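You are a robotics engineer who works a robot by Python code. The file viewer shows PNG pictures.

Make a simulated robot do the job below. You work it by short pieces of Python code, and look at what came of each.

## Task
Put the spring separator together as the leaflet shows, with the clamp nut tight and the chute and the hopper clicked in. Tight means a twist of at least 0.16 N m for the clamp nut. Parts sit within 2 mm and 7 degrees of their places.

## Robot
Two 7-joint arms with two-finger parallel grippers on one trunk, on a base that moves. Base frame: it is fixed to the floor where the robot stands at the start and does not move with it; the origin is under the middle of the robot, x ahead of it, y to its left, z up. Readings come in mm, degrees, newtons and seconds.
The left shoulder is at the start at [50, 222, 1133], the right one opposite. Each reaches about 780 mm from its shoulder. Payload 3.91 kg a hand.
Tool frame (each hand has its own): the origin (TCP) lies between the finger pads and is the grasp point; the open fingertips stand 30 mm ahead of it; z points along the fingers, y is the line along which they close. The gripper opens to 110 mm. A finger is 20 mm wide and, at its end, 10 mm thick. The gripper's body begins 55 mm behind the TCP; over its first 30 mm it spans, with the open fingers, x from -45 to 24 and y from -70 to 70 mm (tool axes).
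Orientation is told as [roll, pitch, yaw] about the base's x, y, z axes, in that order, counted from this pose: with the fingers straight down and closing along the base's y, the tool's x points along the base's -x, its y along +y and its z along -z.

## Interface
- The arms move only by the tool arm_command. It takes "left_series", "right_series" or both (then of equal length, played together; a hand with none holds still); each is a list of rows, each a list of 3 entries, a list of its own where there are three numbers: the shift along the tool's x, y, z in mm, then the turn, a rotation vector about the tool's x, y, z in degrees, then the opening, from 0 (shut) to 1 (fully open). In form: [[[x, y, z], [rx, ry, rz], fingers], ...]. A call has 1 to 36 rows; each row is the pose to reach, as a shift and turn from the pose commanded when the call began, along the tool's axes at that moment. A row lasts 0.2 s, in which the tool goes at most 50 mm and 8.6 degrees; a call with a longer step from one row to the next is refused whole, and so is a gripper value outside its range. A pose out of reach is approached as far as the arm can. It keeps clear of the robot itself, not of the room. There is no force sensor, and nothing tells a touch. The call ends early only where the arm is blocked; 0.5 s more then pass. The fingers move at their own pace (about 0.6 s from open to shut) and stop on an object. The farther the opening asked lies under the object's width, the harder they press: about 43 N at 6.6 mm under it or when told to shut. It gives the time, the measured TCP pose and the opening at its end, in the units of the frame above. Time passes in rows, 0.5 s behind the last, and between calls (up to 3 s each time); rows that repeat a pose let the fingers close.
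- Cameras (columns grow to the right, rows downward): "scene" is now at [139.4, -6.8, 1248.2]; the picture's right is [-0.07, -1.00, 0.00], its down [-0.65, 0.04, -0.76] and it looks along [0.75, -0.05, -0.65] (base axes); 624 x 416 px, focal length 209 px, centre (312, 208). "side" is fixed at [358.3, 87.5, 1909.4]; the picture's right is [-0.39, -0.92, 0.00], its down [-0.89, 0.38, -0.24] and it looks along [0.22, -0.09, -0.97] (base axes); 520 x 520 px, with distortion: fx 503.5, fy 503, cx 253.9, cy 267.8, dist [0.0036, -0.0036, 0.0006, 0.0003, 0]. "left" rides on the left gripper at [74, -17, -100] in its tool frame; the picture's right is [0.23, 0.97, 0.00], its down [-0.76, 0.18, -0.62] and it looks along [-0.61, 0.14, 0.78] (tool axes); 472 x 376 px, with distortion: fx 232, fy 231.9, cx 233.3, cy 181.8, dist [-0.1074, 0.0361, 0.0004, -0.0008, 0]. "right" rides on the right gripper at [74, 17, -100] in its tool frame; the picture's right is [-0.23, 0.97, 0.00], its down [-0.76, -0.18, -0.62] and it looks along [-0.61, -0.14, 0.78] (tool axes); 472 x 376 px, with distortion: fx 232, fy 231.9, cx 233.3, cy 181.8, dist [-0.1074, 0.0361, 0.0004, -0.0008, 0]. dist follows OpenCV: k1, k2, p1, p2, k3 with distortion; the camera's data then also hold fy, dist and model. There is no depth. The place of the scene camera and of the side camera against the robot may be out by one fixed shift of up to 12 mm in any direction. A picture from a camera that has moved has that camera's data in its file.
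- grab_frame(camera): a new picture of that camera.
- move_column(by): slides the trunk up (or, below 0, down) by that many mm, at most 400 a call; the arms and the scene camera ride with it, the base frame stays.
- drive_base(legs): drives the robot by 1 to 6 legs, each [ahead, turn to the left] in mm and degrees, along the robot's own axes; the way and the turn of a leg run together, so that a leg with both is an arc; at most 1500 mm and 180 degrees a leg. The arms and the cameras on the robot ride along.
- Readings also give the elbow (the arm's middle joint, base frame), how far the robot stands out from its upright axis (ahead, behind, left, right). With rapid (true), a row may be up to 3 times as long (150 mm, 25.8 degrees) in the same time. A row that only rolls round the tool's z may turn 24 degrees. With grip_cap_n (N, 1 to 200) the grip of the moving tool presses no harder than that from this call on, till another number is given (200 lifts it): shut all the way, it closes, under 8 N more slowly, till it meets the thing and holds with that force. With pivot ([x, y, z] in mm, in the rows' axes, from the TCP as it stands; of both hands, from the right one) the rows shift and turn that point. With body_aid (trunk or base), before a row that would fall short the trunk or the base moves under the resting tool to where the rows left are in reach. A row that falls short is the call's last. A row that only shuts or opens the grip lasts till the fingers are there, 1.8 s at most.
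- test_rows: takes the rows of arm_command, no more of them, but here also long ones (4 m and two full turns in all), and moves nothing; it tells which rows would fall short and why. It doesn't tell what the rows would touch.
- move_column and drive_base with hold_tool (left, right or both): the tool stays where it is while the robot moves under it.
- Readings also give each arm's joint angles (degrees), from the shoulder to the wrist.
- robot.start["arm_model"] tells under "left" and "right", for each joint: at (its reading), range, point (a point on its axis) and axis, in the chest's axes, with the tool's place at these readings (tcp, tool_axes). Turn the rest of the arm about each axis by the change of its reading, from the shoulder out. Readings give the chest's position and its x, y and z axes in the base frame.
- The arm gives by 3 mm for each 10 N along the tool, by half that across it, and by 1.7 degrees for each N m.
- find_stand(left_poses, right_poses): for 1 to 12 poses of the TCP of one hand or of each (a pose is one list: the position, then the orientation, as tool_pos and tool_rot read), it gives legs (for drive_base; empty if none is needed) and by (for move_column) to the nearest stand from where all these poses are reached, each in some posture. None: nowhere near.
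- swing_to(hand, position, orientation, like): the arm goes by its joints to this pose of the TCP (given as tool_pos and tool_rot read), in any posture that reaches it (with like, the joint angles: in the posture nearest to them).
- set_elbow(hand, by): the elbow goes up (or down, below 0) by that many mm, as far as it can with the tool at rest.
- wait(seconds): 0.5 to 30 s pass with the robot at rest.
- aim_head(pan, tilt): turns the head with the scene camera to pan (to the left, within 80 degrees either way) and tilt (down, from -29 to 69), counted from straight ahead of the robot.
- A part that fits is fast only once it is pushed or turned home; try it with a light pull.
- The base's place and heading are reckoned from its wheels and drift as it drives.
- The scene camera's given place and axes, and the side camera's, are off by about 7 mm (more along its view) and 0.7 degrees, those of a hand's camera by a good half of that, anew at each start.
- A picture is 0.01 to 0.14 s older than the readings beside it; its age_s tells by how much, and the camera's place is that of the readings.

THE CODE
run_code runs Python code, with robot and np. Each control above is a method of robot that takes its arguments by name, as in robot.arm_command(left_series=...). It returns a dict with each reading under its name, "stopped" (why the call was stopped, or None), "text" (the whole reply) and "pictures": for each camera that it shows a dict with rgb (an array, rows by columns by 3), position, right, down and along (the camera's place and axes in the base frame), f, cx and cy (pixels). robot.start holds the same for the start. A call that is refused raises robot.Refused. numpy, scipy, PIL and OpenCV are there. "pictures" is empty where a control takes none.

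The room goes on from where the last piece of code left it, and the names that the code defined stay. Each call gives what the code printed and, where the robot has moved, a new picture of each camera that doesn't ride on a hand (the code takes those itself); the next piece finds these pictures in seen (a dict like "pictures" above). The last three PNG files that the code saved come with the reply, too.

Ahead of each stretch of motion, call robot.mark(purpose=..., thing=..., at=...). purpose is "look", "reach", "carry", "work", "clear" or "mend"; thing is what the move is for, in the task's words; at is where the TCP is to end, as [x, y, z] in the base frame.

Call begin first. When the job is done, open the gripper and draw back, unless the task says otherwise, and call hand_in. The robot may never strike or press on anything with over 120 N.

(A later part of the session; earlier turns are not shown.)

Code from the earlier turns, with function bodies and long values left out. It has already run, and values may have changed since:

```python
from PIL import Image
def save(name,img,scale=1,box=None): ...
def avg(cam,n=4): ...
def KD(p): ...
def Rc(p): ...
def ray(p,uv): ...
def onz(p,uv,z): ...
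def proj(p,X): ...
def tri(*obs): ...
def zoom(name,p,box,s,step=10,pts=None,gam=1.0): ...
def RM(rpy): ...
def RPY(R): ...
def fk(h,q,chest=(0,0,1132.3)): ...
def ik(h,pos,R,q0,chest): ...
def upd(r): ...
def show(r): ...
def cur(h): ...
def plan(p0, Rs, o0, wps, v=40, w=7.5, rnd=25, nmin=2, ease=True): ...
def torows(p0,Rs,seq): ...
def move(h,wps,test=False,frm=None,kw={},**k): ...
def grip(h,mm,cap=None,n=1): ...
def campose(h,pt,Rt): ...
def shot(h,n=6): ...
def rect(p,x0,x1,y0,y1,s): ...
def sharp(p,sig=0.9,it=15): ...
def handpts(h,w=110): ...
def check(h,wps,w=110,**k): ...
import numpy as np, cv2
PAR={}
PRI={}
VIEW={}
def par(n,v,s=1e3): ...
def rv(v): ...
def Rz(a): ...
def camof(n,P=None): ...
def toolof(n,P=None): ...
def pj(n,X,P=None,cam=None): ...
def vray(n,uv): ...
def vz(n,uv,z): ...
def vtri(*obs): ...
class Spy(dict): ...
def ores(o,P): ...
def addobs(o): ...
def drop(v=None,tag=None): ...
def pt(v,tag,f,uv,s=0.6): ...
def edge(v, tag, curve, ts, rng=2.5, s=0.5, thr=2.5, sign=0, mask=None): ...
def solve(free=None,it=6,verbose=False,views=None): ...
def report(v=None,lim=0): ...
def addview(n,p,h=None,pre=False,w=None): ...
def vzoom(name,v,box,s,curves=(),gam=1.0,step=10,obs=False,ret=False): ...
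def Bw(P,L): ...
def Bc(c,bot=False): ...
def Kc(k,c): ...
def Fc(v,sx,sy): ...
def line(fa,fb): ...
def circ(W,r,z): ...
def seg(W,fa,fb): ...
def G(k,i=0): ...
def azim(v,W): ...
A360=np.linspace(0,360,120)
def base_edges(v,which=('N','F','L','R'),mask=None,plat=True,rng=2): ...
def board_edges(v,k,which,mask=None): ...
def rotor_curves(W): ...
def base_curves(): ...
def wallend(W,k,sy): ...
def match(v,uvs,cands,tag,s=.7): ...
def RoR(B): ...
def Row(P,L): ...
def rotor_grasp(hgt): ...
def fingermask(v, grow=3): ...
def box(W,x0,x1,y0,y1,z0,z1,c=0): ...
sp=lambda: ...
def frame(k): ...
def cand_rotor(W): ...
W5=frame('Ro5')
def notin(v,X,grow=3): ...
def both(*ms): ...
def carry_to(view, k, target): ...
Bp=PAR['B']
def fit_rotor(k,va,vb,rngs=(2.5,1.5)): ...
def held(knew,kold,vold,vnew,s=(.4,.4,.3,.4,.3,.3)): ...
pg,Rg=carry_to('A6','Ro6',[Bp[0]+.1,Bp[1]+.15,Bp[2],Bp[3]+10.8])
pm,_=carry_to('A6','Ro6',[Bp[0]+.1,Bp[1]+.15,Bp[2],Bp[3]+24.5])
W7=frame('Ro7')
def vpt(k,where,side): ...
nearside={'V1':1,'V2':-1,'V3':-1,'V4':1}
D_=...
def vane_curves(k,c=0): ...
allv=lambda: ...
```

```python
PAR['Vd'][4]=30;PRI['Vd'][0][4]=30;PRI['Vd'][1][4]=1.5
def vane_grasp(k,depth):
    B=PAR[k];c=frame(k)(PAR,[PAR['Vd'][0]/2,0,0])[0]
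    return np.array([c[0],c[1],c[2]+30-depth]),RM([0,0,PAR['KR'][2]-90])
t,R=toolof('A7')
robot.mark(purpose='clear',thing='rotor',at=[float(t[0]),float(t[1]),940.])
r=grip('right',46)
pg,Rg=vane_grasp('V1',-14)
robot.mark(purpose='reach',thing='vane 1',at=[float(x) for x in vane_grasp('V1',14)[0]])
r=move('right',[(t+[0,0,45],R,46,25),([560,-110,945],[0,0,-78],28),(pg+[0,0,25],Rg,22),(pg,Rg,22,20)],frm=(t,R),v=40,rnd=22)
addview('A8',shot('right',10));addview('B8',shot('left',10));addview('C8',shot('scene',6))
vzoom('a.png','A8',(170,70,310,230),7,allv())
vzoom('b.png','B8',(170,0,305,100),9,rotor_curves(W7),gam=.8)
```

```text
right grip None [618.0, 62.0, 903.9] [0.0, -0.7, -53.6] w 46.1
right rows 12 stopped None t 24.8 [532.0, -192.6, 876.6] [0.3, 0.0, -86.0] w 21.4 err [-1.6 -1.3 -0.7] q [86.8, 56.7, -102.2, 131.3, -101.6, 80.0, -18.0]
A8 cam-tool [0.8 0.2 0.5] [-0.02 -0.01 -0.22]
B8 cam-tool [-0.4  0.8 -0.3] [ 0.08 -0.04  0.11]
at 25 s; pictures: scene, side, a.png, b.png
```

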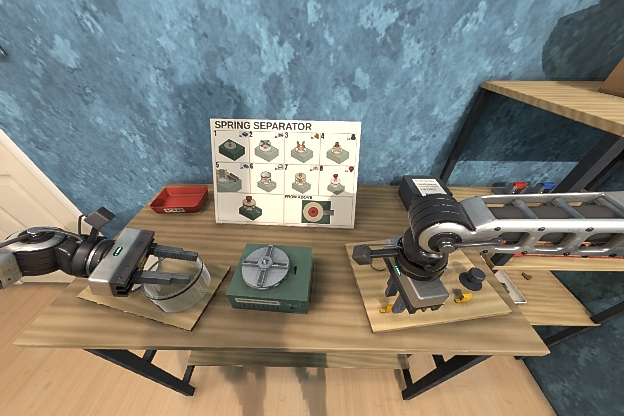

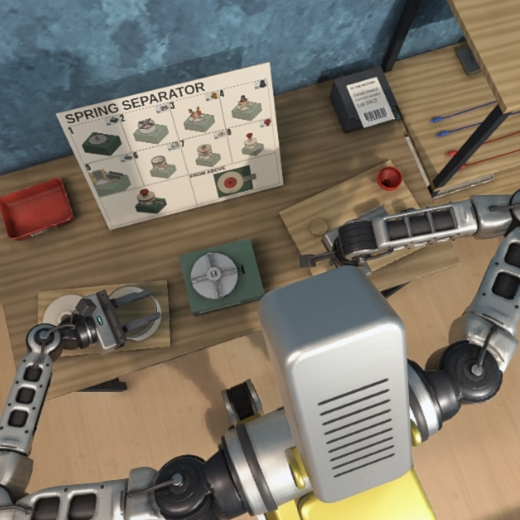

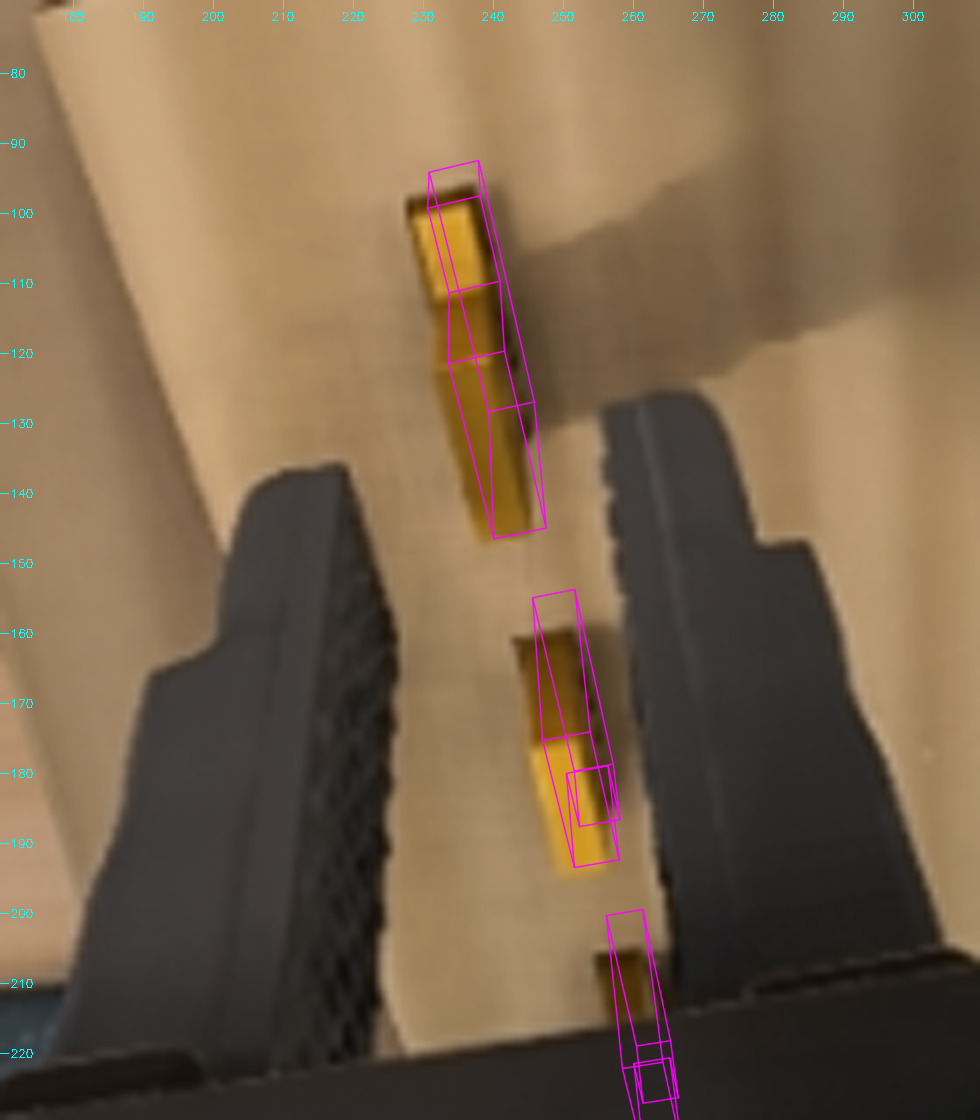

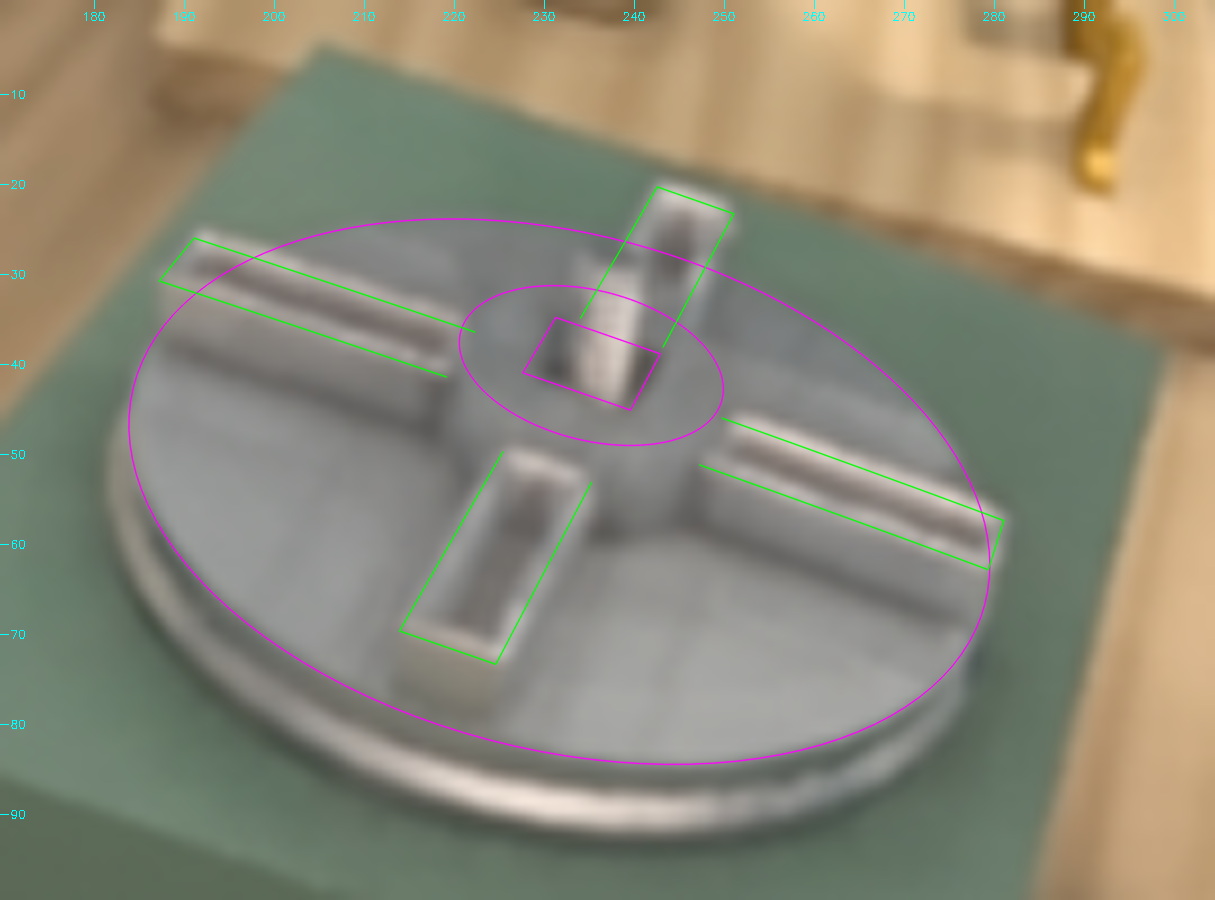

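```python
def occl(v,X,boxes):
    c=camof(v)[0];hid=np.zeros(len(X),bool)
    for (o,R,lo,hi) in boxes:
        a=(X-o)@R;b=(c-o)@R;d=b-a;d[np.abs(d)<1e-9]=1e-9
        t0=(np.array(lo)-a)/d;t1=(np.array(hi)-a)/d
        tn=np.minimum(t0,t1).max(1);tf=np.maximum(t0,t1).min(1)
        hid|=(tn<tf)&(tf>0)&(tn<1)
    return hid
def fbox(k):
    B=PAR[k];return np.array([B[0],B[1],B[3]]),RoR(B)
def vane_boxes(k,e=-.05):
    o,R=fbox(k);d=PAR['Vd']
    return [(o,R,(-e,-d[2]-e,-d[4]-e),(d[0]+e,d[2]+e,e)),(o,R,(-e,-d[2]-e,-d[4]-e),(d[1]+e,d[2]+e,-d[3]+e))]
def finger_boxes(vh,e=1.2):
    t,R=toolof(vh);w=VIEW[vh]['w']/2;out=[]
    for s in(-1,1):
        for th,z0,z1 in((10.5,-55,30),(19,-55,0)):
            ys=sorted([s*(w-e*.3),s*(w+th+e)]);out.append((t,R,(-10-e,ys[0],z0),(10+e,ys[1],z1+e)))
    out.append((t,R,(-46,-72,-85),(25,72,-54)))
    return out
def yel(v):
    if 'fy' not in VIEW[v]:
        a=VIEW[v]['rgb'].astype(float);y=(a[...,0]+a[...,1])/2-a[...,2]
        VIEW[v]['fy']=y
def fit_vane_edges(v,k,boxes,zmin=-1e9,rng=2,s=.5):
    W=frame(k)
    pr=lambda P:(lambda d:[(0,-d[4]),(0,0),(d[0],0),(d[0],-d[3]),(d[1],-d[3]),(d[1],-d[4]),(0,-d[4])])(P['Vd'])
    E=[]
    for i in range(6):
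        for sg in(-1,1): E.append(('p%d%d'%(i,sg),(lambda i,sg:lambda P:(pr(P)[i][0],sg*P['Vd'][2],pr(P)[i][1]))(i,sg),(lambda i,sg:lambda P:(pr(P)[i+1][0],sg*P['Vd'][2],pr(P)[i+1][1]))(i,sg)))
        E.append(('c%d'%i,(lambda i:lambda P:(pr(P)[i][0],-P['Vd'][2],pr(P)[i][1]))(i),(lambda i:lambda P:(pr(P)[i][0],P['Vd'][2],pr(P)[i][1]))(i)))
    drop(v,k+'e');vis=[];allb=vane_boxes(k)+boxes
    for n,a,b in E:
        cv=seg(W,a,b);L=np.linalg.norm(np.diff(pj(v,cv(PAR,np.array([0.,1]))),axis=0))
        if L<4: continue
        m=min(.35,1.8/L);ts=np.linspace(m,1-m,max(3,int(L/1.5)));X=cv(PAR,ts);ok=~occl(v,X,allb)&(X[:,2]>zmin)
        if ok.sum()>=2: vis.append((n,cv,ts[ok],pj(v,X[ok]),np.diff(pj(v,cv(PAR,np.array([0.,1]))),axis=0)[0]/L))
    cnt=0
    for n,cv,ts,q,dr in vis:
        keep=np.ones(len(ts),bool)
        for n2,_,_,q2,dr2 in vis:
            if n2!=n and abs(dr@dr2)>.85:
                dd=q[:,None]-q2[None];keep&=~((np.abs(dd@[-dr[1],dr[0]])<2.2)&(np.abs(dd@dr)<1.5)).any(1)
        if keep.sum()>=2: cnt+=edge(v,k+'e'+n,cv,ts[keep],rng=rng,s=s,thr=3)
    return cnt
for k,b in {'V1':{'toe':[(228.7,100),(236.3,98.5)],'in':[(231.5,122),(239.3,120.3)],'heel':[(238,147.3),(245.7,145.7)]},'V2':{'heel':[(245.3,176),(252,174.7)],'in':[(249.3,195),(256,193.5)]}}.items():
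    for wh,(n_,f_) in b.items():
        pt('A8',k+wh+'n',vpt(k,wh,nearside[k]),n_,.6);pt('A8',k+wh+'f',vpt(k,wh,-nearside[k]),f_,.6)
pt('A8','KRNL',Kc('KR','NL'),(174,71),1.)
pt('A8','F11',Fc('A8',1,1),(255,127.8),1);pt('A8','F1-1',Fc('A8',1,-1),(218.7,135.7),1)
solve(it=3)
for rng in(1.5,):
    board_edges('A8','KR','N',mask=fingermask('A8'))
    for v,ks in {'A8':['V1','V2'],'A3':['V2','V3','V4'],'A2':['V2','V3','V4'],'R1':['V1','V2','V3']}.items():
        for k in ks: fit_vane_edges(v,k,finger_boxes(v),zmin=PAR['KR'][3]+2,rng=rng)
solve(it=3,verbose=['V','KR','m_r','B','v_A8'])
vzoom('a.png','A8',(200,80,290,210),9,allv(),obs=True)
def flat(v,W,x0,x1,y0,y1,z,s,gam=1):
    xs=np.arange(x0,x1,1/s);ys=np.arange(y1,y0,-1/s);X,Y=np.meshgrid(xs,ys)
    uv=pj(v,W(PAR,np.c_[X.ravel(),Y.ravel(),np.full(X.size,z)])).reshape(*X.shape,2).astype(np.float32)
    im=cv2.remap(VIEW[v]['rgb'],uv[...,0],uv[...,1],cv2.INTER_CUBIC);im=(255*(im/255.)**gam).astype(np.uint8).copy()
    for x in range(int(np.ceil(x0/5))*5,int(x1),5): cv2.line(im,(int((x-x0)*s),0),(int((x-x0)*s),8),(0,255,255),1);cv2.putText(im,str(x),(int((x-x0)*s)-8,20),0,.38,(0,255,255),1)
    for y in range(int(np.ceil(y0/5))*5,int(y1),5): cv2.line(im,(0,int((y1-y)*s)),(8,int((y1-y)*s)),(0,255,255),1);cv2.putText(im,str(y),(10,int((y1-y)*s)+4),0,.38,(0,255,255),1)
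    return im
rot=lambda W,a:(lambda P,L:W(P,np.atleast_2d(L)@Rz(a).T))
zt=PAR['Rd'][5]
Image.fromarray(np.vstack([flat(v,rot(W,a),10,54,-8,8,zt,20) for v,W,a in [('A5',W5,90),('A5',W5,180),('A3',Row,90),('A3',Row,180)]])).save('b.png')
```

```text
m_right [-0.7  -2.62 -2.27  0.44  0.17  0.4 ] +- [0.42 0.32 0.58 0.09 0.11 0.09]
B [617.84  61.87  -8.49 860.41] +- [0.35 0.38 0.09 0.49]
Bext [-64.8   65.02 -94.99  64.84] +- [0.27 0.26 0.28 0.25]
KR [ 613.64 -289.78    3.47  811.28  109.59  149.82] +- [0.48 0.55 0.1  0.69 0.28 0.33]
Vd [19.58 28.69  2.8  18.53 30.03] +- [0.12 0.2  0.02 0.32 1.5 ]
V1 [ 533.46 -200.89   93.99  833.84   -1.24   -0.53] +- [0.38 0.46 0.52 0.77 0.63 0.48]
V2 [ 535.01 -228.01  -86.58  833.56    0.24   -0.27] +- [0.38 0.47 0.27 0.72 0.55 0.31]
V3 [ 538.46 -283.58  -86.99  833.54   -0.25   -0.53] +- [0.44 0.59 0.4  0.75 0.74 0.45]
V4 [ 543.61 -367.69   93.64  834.01   -1.59   -0.09] +- [0.54 1.15 0.38 1.28 0.89 0.35]
v_A8 [ 0.66  0.07 -0.08  0.01 -0.02  0.02] +- [0.34 0.34 0.36 0.09 0.09 0.08]
at 25 s; pictures: a.png, b.png
```

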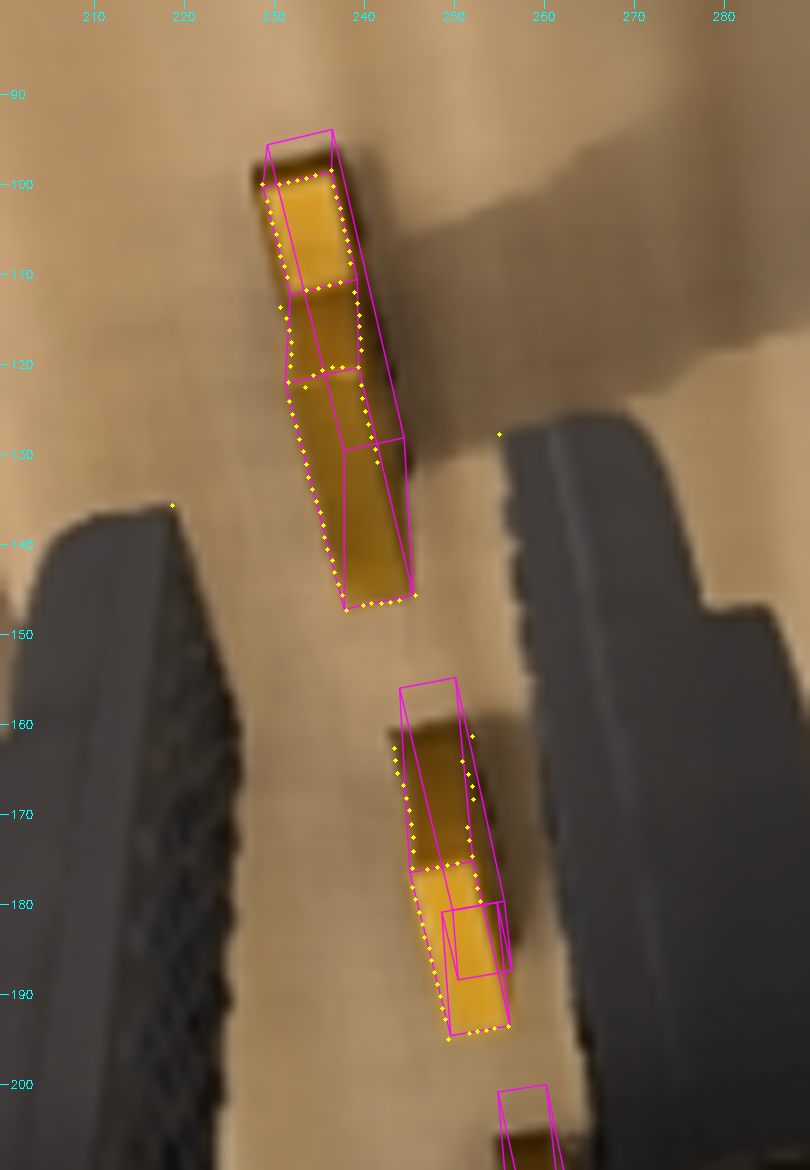

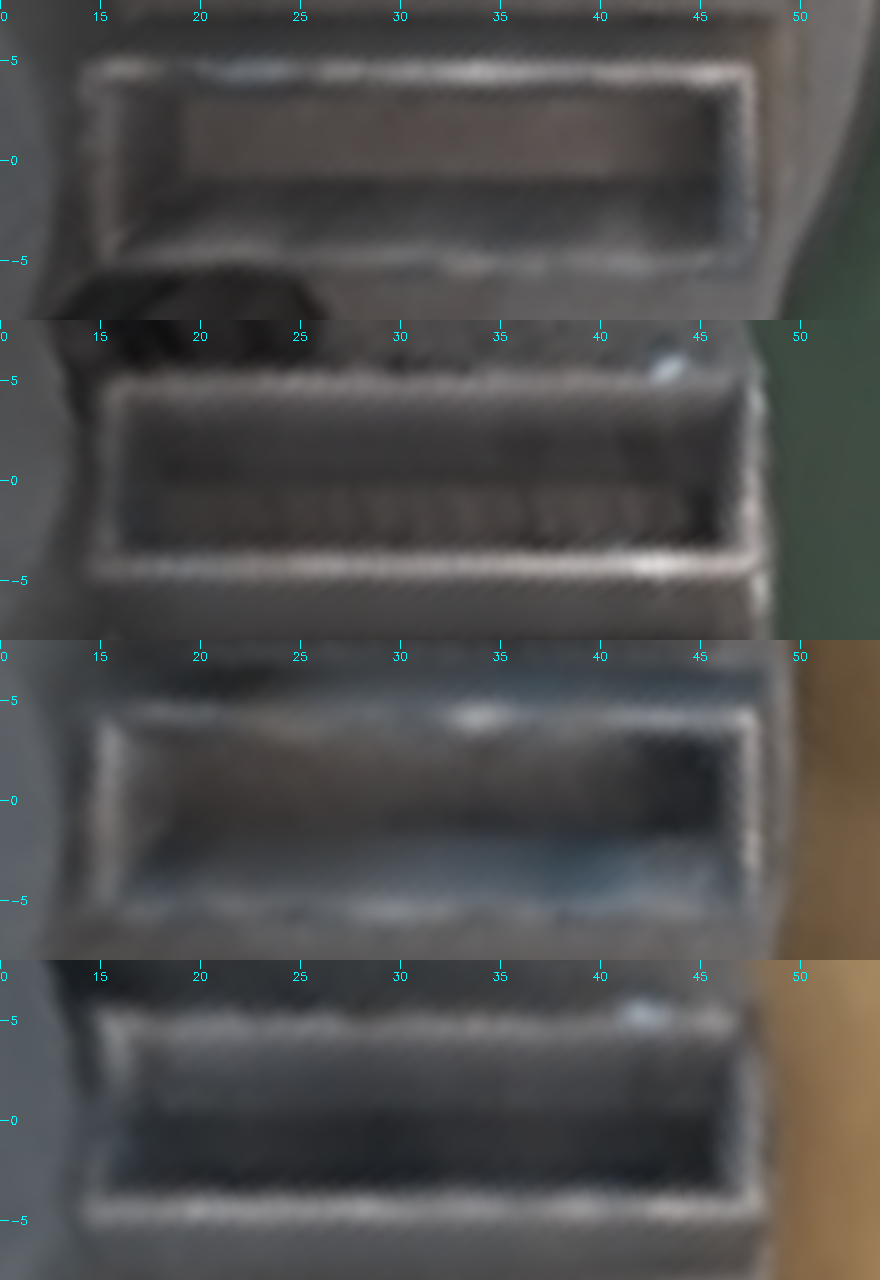

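```python
pg,Rg=vane_grasp('V1',14)
t,R=toolof('A8');print(pg-t)
r=move('right',[(pg+[0,0,16],Rg,20),(pg,Rg,16)],frm=(t,R),v=11,rnd=5)
r=grip('right',0,cap=30)
addview('A9',shot('right',10))
vzoom('a.png','A9',(190,85,300,215),8,vane_curves('V1'))
```

```text
[ -0.25830982   1.28693857 -27.1700869 ]
right rows 4 stopped None t 26.0 [532.9, -189.4, 848.2] [-0.1, 0.0, -86.6] w 16.7 err [ 0.1  1.7 -1.4] q [83.0, 55.3, -104.0, 129.0, -105.6, 77.4, -17.4]
right grip None [532.8, -189.3, 848.1] [-0.1, 0.0, -86.6] w 4.7
A9 cam-tool [ 1.9 -2.3  0.7] [ 0.01  0.13 -0.06]
at 28 s; pictures: scene, side, a.png
```

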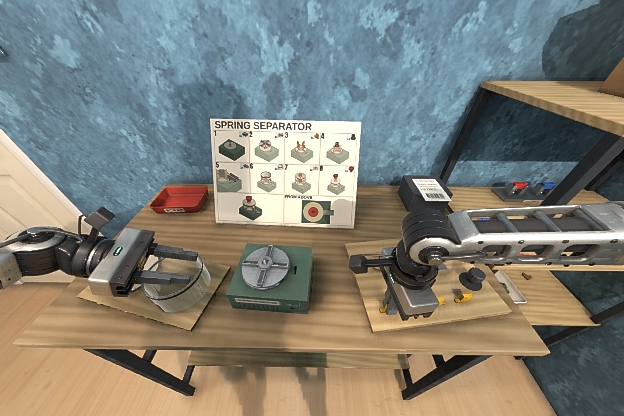

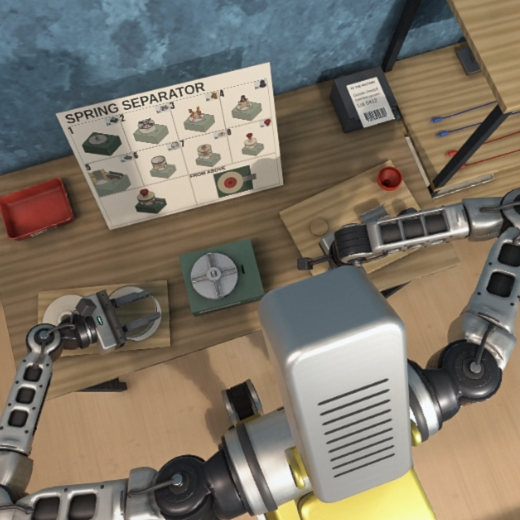

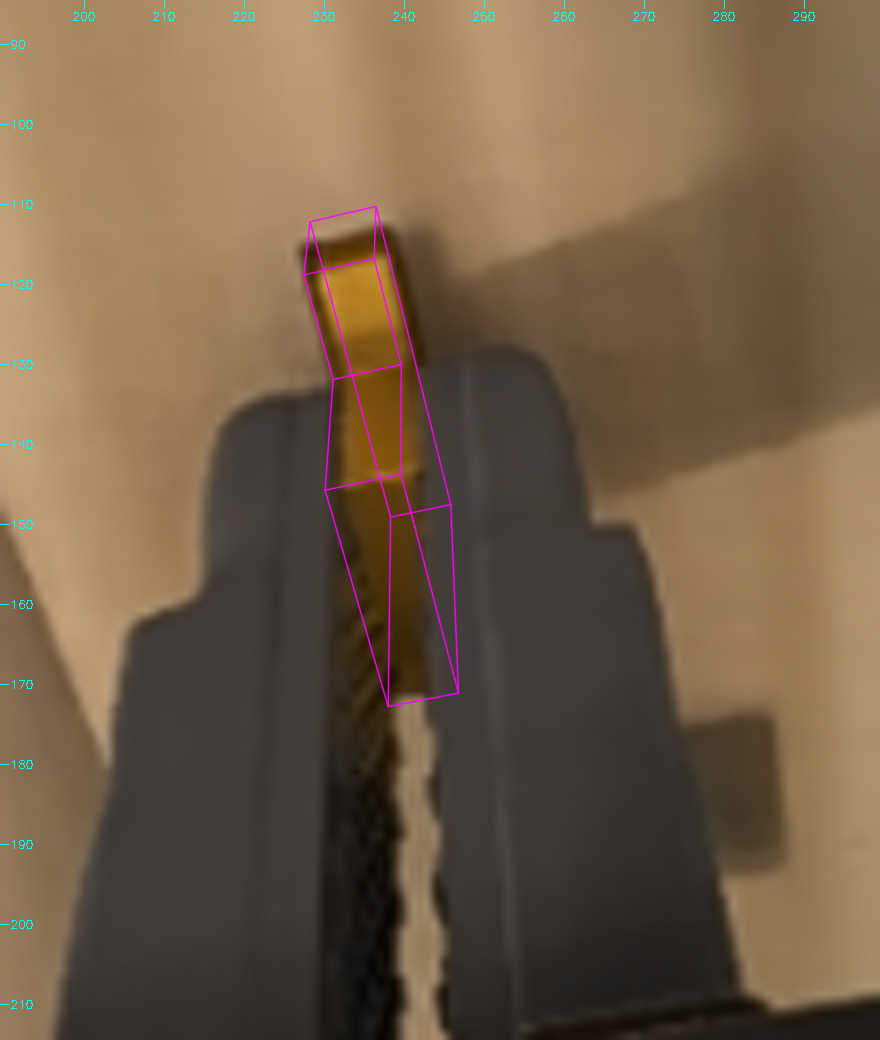

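```python
RC=31.2
def vane_target(a,hgt,k='Ro7'):
    # pocket at angle a in the rotor's frame; hgt = vane bottom above pocket floor
    B=PAR[k];d=PAR['Vd'];yaw=B[2]+a;r_=RC+d[1]/2
    return [B[0]+r_*np.cos(np.radians(yaw)),B[1]+r_*np.sin(np.radians(yaw)),yaw+180,B[3]+d[4]+hgt]
def place_pose(a,hgt,toecam):
    x,y,yaw,z=vane_target(a,hgt);c=np.array([x,y,z+16])+Rz(yaw)@[PAR['Vd'][0]/2,0,0]
    return c,RM([0,0,yaw+180 if toecam else yaw])
par('Ro8',[PAR['B'][0],PAR['B'][1],PAR['B'][2],PAR['B'][3]+11.4,0,0],[.6,.6,1.5,1,.5,.5]);W8=frame('Ro8')
def rotor_static(v,mask=None,rng=1.5,W=None,pockets=True):
    W=W or W8;mk=mask or (lambda a:np.ones(len(a),bool));a=azim(v,W)
    if VIEW[v]['h']=='left':
        edge(v,'eDisc',circ(W,G('Rd',0),0),a+np.r_[np.linspace(-60,-8,16),np.linspace(20,60,14)],rng=1.2,thr=1.5,mask=mk)
    else:
        edge(v,'eDisc',circ(W,G('Rd',0),0),a+180+np.linspace(-100,100,80),rng=rng,mask=mk)
        edge(v,'eHub',circ(W,G('Rd',2),G('Rd',3)),a+180+np.linspace(-60,60,24),rng=rng,mask=mk)
ce8,cs8=cand_rotor(W8)
match('B8',[(191.3,25.3),(187,30.7),(214,69.7),(224.7,73.3),(279.7,62.8),(281.5,57),(242.5,19.5),(251.3,22.8)],ce8,'we',.7)
rotor_static('B8');base_edges('B8','NFLR',plat=False,mask=both(fingermask('B8'),notin('B8',[circ(W8,52,8)(PAR,A360)])))
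solve(it=3,verbose=['Ro8','B','Ro7']);print(PAR['Ro8'][:4]-PAR['B'])
t,R=toolof('A9')
pg,Rg=place_pose(-90,12.5,True)
robot.mark(purpose='carry',thing='vane 1',at=[float(x) for x in place_pose(-90,0,True)[0]])
r=move('right',[(t+[0,0,45],R,0,22),([575,-70,945],[0,0,-95],0),(pg+[0,0,16],Rg,0),(pg,Rg,0,14)],frm=(t,R),v=40,rnd=22)
addview('A10',shot('right',10));addview('B10',shot('left',10));addview('C10',shot('scene',6))
def vane_in_hand(k,v,toecam,depth=14,s=(.8,.8,.5,.8,.7,.7)):
    t,R=toolof(v);xd=R[:,0]*(1 if toecam else -1);o=t+R[:,2]*(30-depth)-xd*PAR['Vd'][0]/2
    z=-R[:,2];ax=np.cross([0,0,1],z)*57.3
    par(k,[o[0],o[1],np.degrees(np.arctan2(xd[1],xd[0])),o[2],ax[0],ax[1]],s)
vane_in_hand('H10','A10',True)
vzoom('a.png','A10',(170,60,310,200),8,vane_curves('H10')+rotor_curves(W8))
vzoom('b.png','B10',(200,0,290,60),13,vane_curves('H10')+rotor_curves(W8),gam=.8)
vzoom('c.png','A10',(0,0,472,240),3,base_curves(),step=20)
```

```text
B [617.87  61.85  -8.49 860.34] +- [0.33 0.38 0.09 0.45]
Bext [-64.78  65.03 -95.01  64.86] +- [0.27 0.26 0.28 0.25]
Ro7 [617.7   61.77  -8.48 871.71  -0.3    0.17] +- [0.28 0.39 0.3  0.5  0.22 0.24]
Ro8 [617.64  61.9   -8.42 872.02  -0.34  -0.01] +- [0.3  0.51 0.37 0.52 0.31 0.31]
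[-0.23291112  0.05711723  0.06352535 11.67789545]
right rows 11 stopped None t 30.2 [612.2, 26.0, 928.9] [0.2, -0.2, -98.8] w 4.7 err [-0.2 -0.4 -1.3] q [92.0, 10.1, -94.5, 93.8, -88.5, 85.8, 2.4]
A10 cam-tool [ 1.6 -0.7  0.8] [ 0.   -0.01 -0.02]
B10 cam-tool [-0.5  0.8 -0.3] [-0.01 -0.01  0.02]
at 30 s; pictures: scene, side, a.png, b.png, c.png
```

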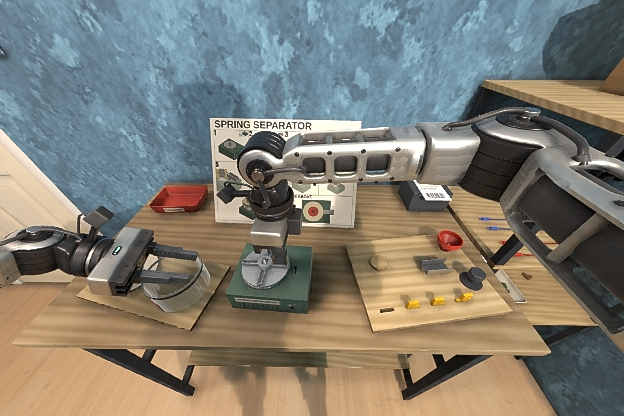

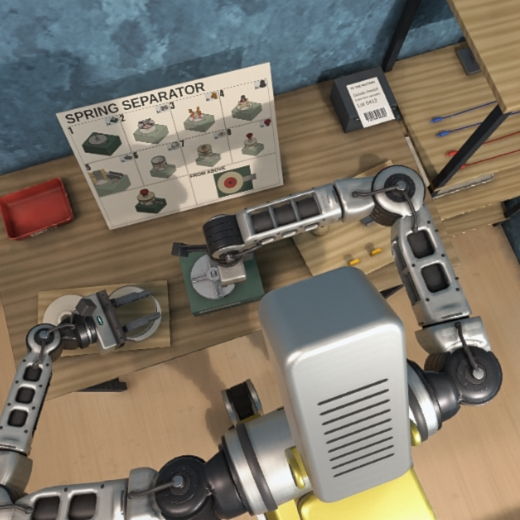

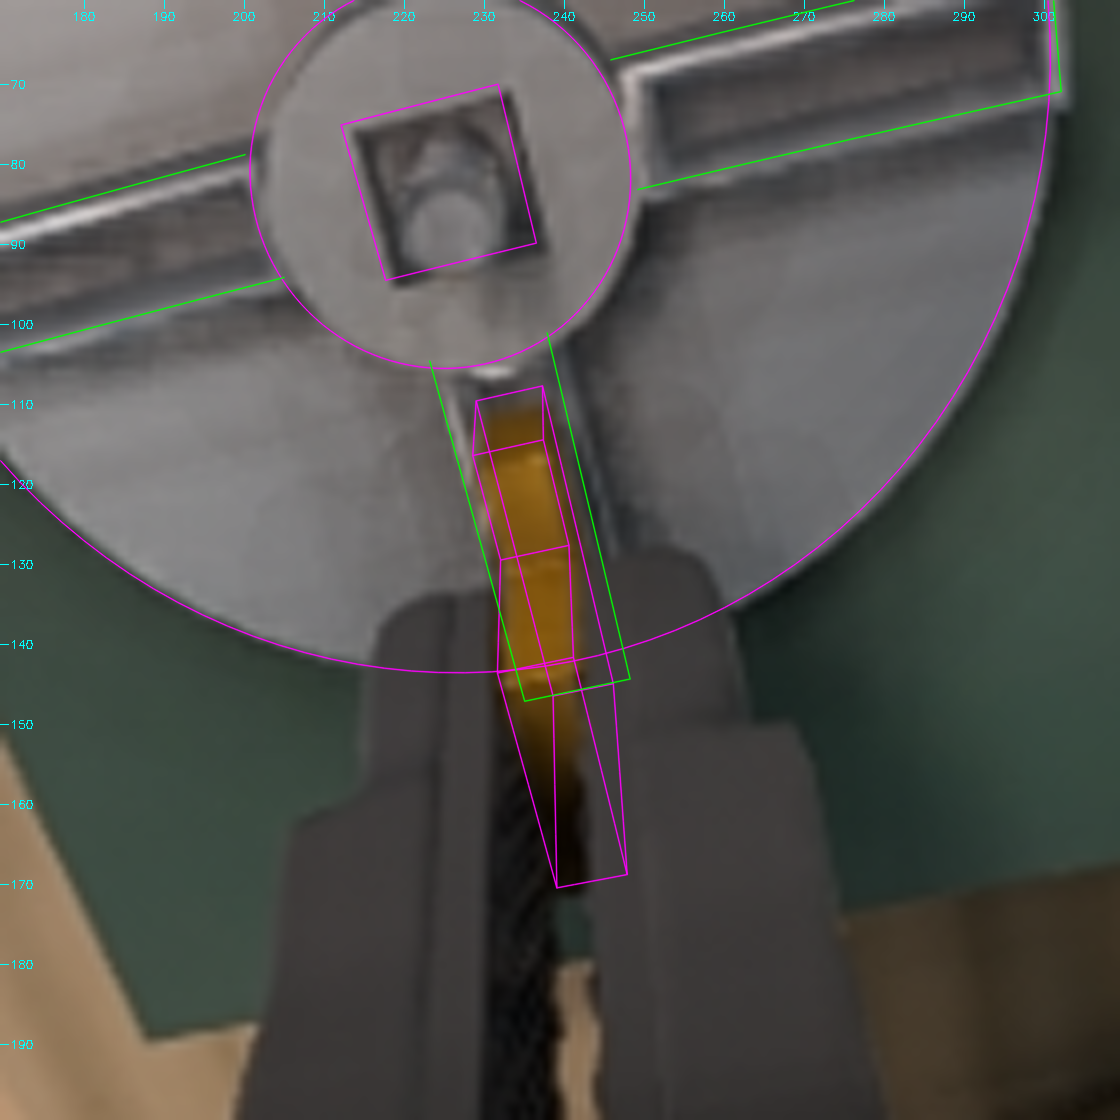

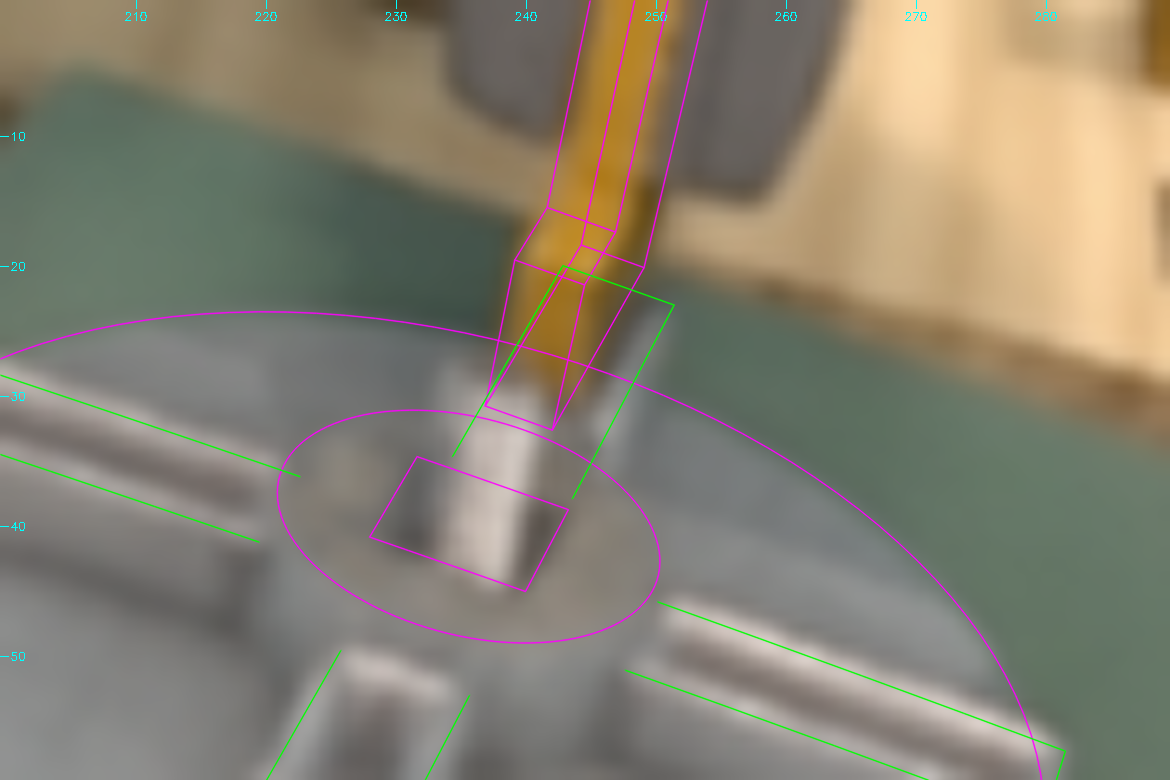

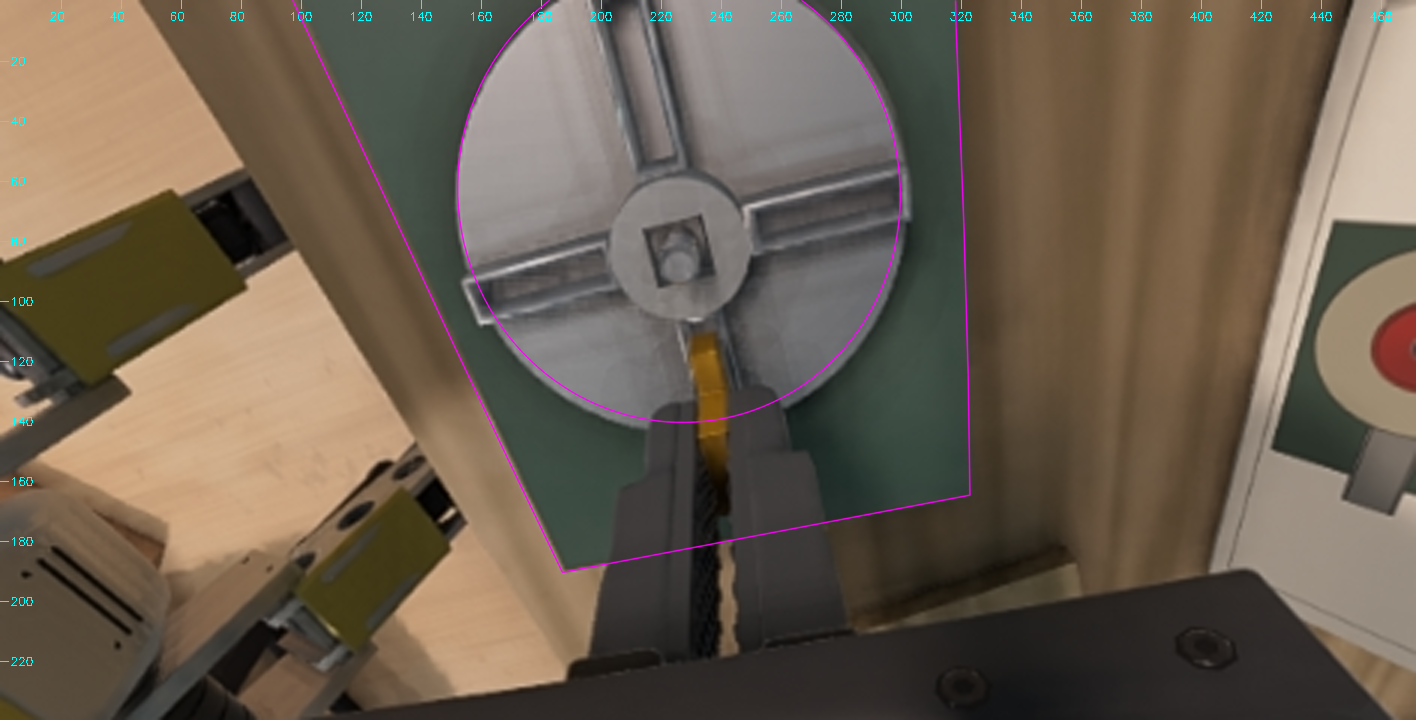

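```python
placed=[]
def hull_vanes(keys): return [np.vstack([c[0] for c in vane_curves(k)]) for k in keys]
def rotor_boxes():
    o,R=fbox('Ro8');d=PAR['Rd'];B=[(o,R,(-10,-10,0),(10,10,d[3])),(o,R,(-4.5,-4.5,0),(4.5,4.5,25)),(o,R@Rz(45),(-10.3,-10.3,0),(10.3,10.3,d[3]))]
    for a in(0,90,180,270):
        Rr=R@Rz(a);B+=[(o,Rr,(14,3.4,0),(48,5.2,d[5]+.6)),(o,Rr,(14,-5.2,0),(48,-3.4,d[5]+.6)),(o,Rr,(46.2,-5.2,0),(48,5.2,d[5]+.6)),(o,Rr,(14,-5.2,0),(16.2,5.2,d[5]+.6))]
    return B
def square_edges(v,W,mask=None,rng=1.5):
    for i in range(4):
        Wr=rot(W,90*i);edge(v,'eSq%d'%i,seg(Wr,lambda P:(P['Rd'][4],-P['Rd'][4],P['Rd'][3]),lambda P:(P['Rd'][4],P['Rd'][4],P['Rd'][3])),np.linspace(.15,.85,8),rng=rng,mask=mask,thr=6)
def localize(va,vb,extra=(),rngs=(3,1.5)):
    for rng in rngs:
        if va:
            mk=both(fingermask(va),notin(va,hull_vanes(placed)+list(extra)+[circ(Bw,4.5,35)(PAR,A360)],2))
            rotor_static(va,mk,rng=rng);square_edges(va,W8,mk,rng)
            base_edges(va,mask=both(mk,notin(va,[circ(W8,52,8)(PAR,A360)])),plat=False,rng=rng)
        if vb:
            ex_=[]
            if va: ex_=[o+np.array([[x,y,z] for x in(lo[0],hi[0]) for y in(lo[1],hi[1]) for z in(lo[2],hi[2])])@R.T for o,R,lo,hi in finger_boxes(va)[:4]]
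            mk=both(fingermask(vb),notin(vb,hull_vanes(placed)+list(extra)+ex_,2))
            rotor_static(vb,mk);base_edges(vb,'NFLR',plat=False,mask=both(mk,notin(vb,[circ(W8,52,8)(PAR,A360)])),rng=rng)
        solve(it=3,free=['v_'+v for v in(va,vb) if v])
def fit_held_vane(k,va,vb,toecam,depth=14):
    localize(va,vb,hull_vanes([k]))
    vane_in_hand(k,va,toecam,depth)
    others=sum([vane_boxes(p,.8) for p in placed],[])
    for rng in(2.2,1.5):
        n1=fit_vane_edges(va,k,finger_boxes(va,.5)+others+rotor_boxes(),rng=rng);n2=fit_vane_edges(vb,k,finger_boxes(va,1.)+others+rotor_boxes(),rng=rng,s=.6)
        sd=solve(it=3,free=[k])
    return sd
def vane_err(k,a):
    tg=vane_target(a,0,'Ro8');W=frame(k);d=PAR['Vd'];Wr=rot(W8,a);o=Wr(PAR,[0,0,0])[0];Rr=RoR(PAR['Ro8'])@Rz(a)
    h,t_=[Rr.T@(W(PAR,[x,0,-d[4]])[0]-o) for x in(0,d[1])]
    print(k,'heel bottom',h.round(2),'toe bottom',t_.round(2),'mid r',round((h[0]+t_[0])/2,2))
localize('A10','B10',hull_vanes(['H10']));solve(it=2,verbose=['m_r','m_l','Ro8','B','Rd'])
print(fit_held_vane('H10','A10','B10',True));vane_err('H10',-90)
t,R=toolof('A10');print(R.T@(fbox('H10')[0]-t),PAR['H10'],PAR['v_A10'])
vzoom('a.png','A10',(200,60,280,180),10,vane_curves('H10')+rotor_curves(W8),obs=True)
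vzoom('b.png','B10',(220,0,270,45),20,vane_curves('H10')+rotor_curves(W8),gam=.8,obs=True)
```

```text
m_left [-3.16  0.8   4.13 -0.36 -0.4   0.16] +- [0.42 0.38 0.58 0.08 0.07 0.08]
m_right [-0.61 -2.71 -2.47  0.45  0.18  0.36] +- [0.38 0.3  0.51 0.08 0.1  0.09]
B [617.99  61.72  -8.46 860.22] +- [0.3  0.34 0.08 0.41]
Bext [-64.97  64.91 -95.1   64.92] +- [0.25 0.24 0.26 0.24]
Rd [49.43  0.   14.64 12.13  6.17  8.16  5.02 48.15] +- [0.1  0.   0.09 0.23 0.06 0.19 0.11 0.15]
Ro8 [617.7   61.48  -8.42 871.68  -0.28   0.06] +- [0.23 0.32 0.35 0.43 0.23 0.21]
{'H10': array([0.30266459, 0.22525017, 0.43896492, 0.42024571, 0.40323876, 0.64170158])}
H10 heel bottom [47.02 -0.18 12.49] toe bottom [18.21 -0.03 12.37] mid r 32.62
[-10.92623147  -0.28637898  15.34476398] [610.67431679  15.32960121  81.28775869 914.50866968  -0.51251797   0.04396871] [-0.40598419  0.49432285  0.52632496  0.02443361  0.00436033  0.01828328]
at 30 s; pictures: a.png, b.png
```

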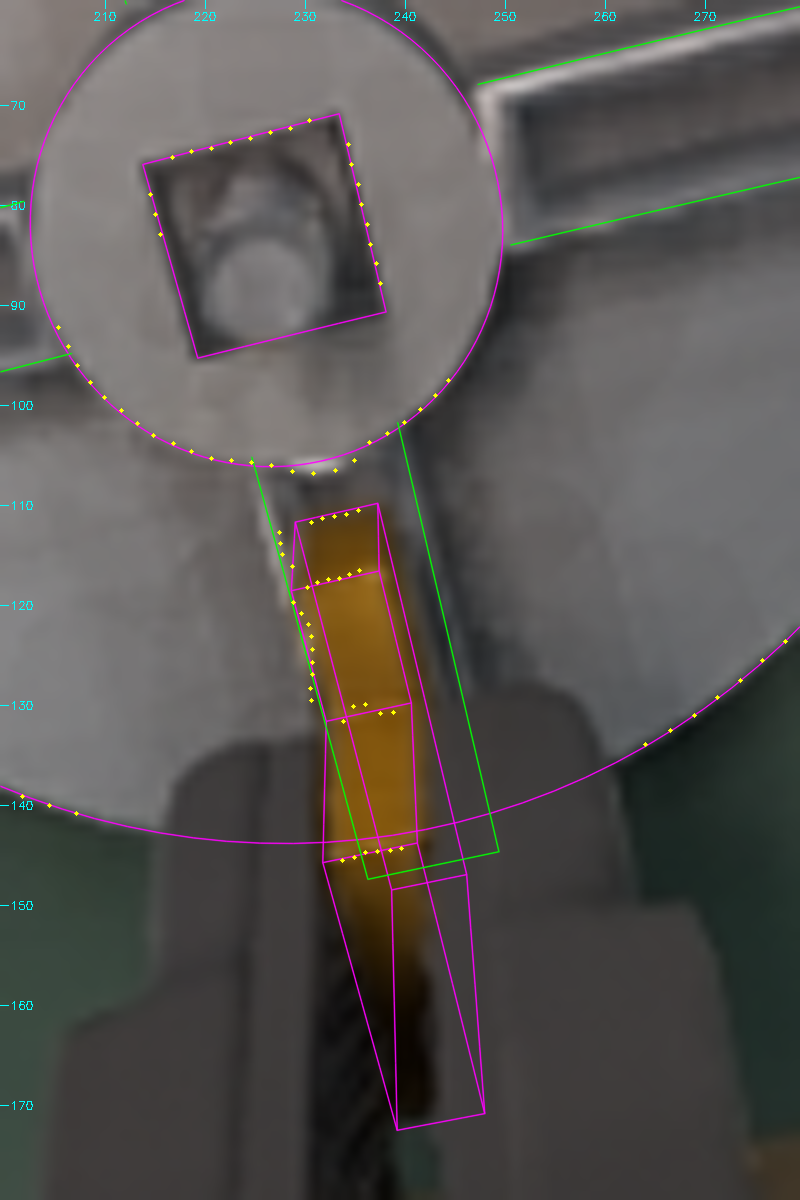

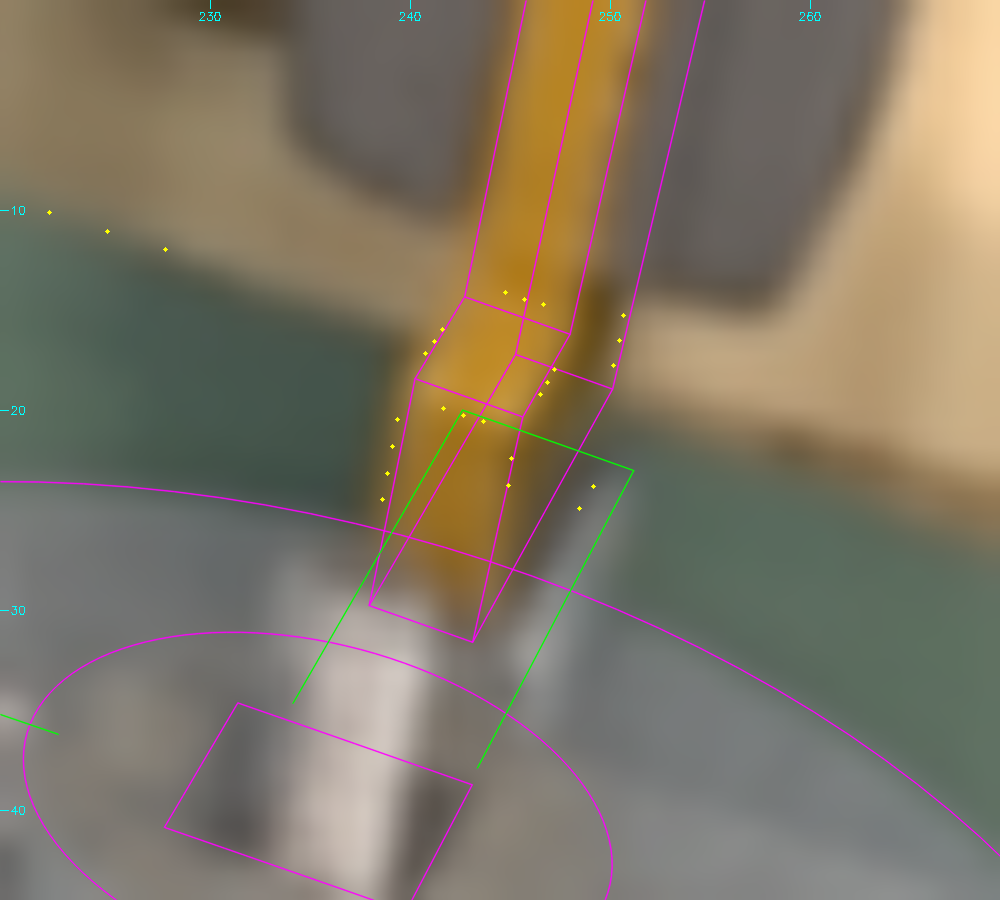

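```python
def insert_vane(k,va,a,final=-0.8):
    p1,Rg=carry_to(va,k,vane_target(a,10.6,'Ro8'));p2,_=carry_to(va,k,vane_target(a,final,'Ro8'))
    return move('right',[(p1,Rg,0,1.5),(p2,Rg,0)],frm=toolof(va),v=3.5,rnd=.5)
r=insert_vane('H10','A10',-90)
addview('A11',shot('right',10));addview('B11',shot('left',10))
vane_in_hand('H11','A11',True,14.6)
print(fit_held_vane('H11','A11','B11',True,14.6));vane_err('H11',-90)
t,R=toolof('A11');print(R.T@(fbox('H11')[0]-t),t)
vzoom('a.png','A11',(200,70,280,180),10,vane_curves('H11')+rotor_curves(W8))
vzoom('b.png','B11',(215,0,275,50),16,vane_curves('H11')+rotor_curves(W8),gam=.8)
```

```text
right rows 6 stopped None t 31.6 [613.9, 27.1, 917.2] [0.2, 0.6, -98.2] w 4.7 err [1.  0.  0.8] q [90.6, 10.4, -95.3, 93.8, -89.9, 84.2, 1.7]
A11 cam-tool [ 0.  -0.9  0.6] [ 0.06  0.08 -0.14]
B11 cam-tool [-0.5  0.8 -0.3] [-0.01 -0.    0.02]
{'H11': array([0.29316625, 0.21148342, 0.47055268, 0.3993704 , 0.45670651, 0.66535513])}
H11 heel bottom [46.05  0.95 -0.05] toe bottom [17.25  0.86  0.25] mid r 31.65
[-11.00504512  -0.10592992  15.3007005 ] [613.35078111  26.36231878 917.38911077]
at 32 s; pictures: scene, side, a.png, b.png
```

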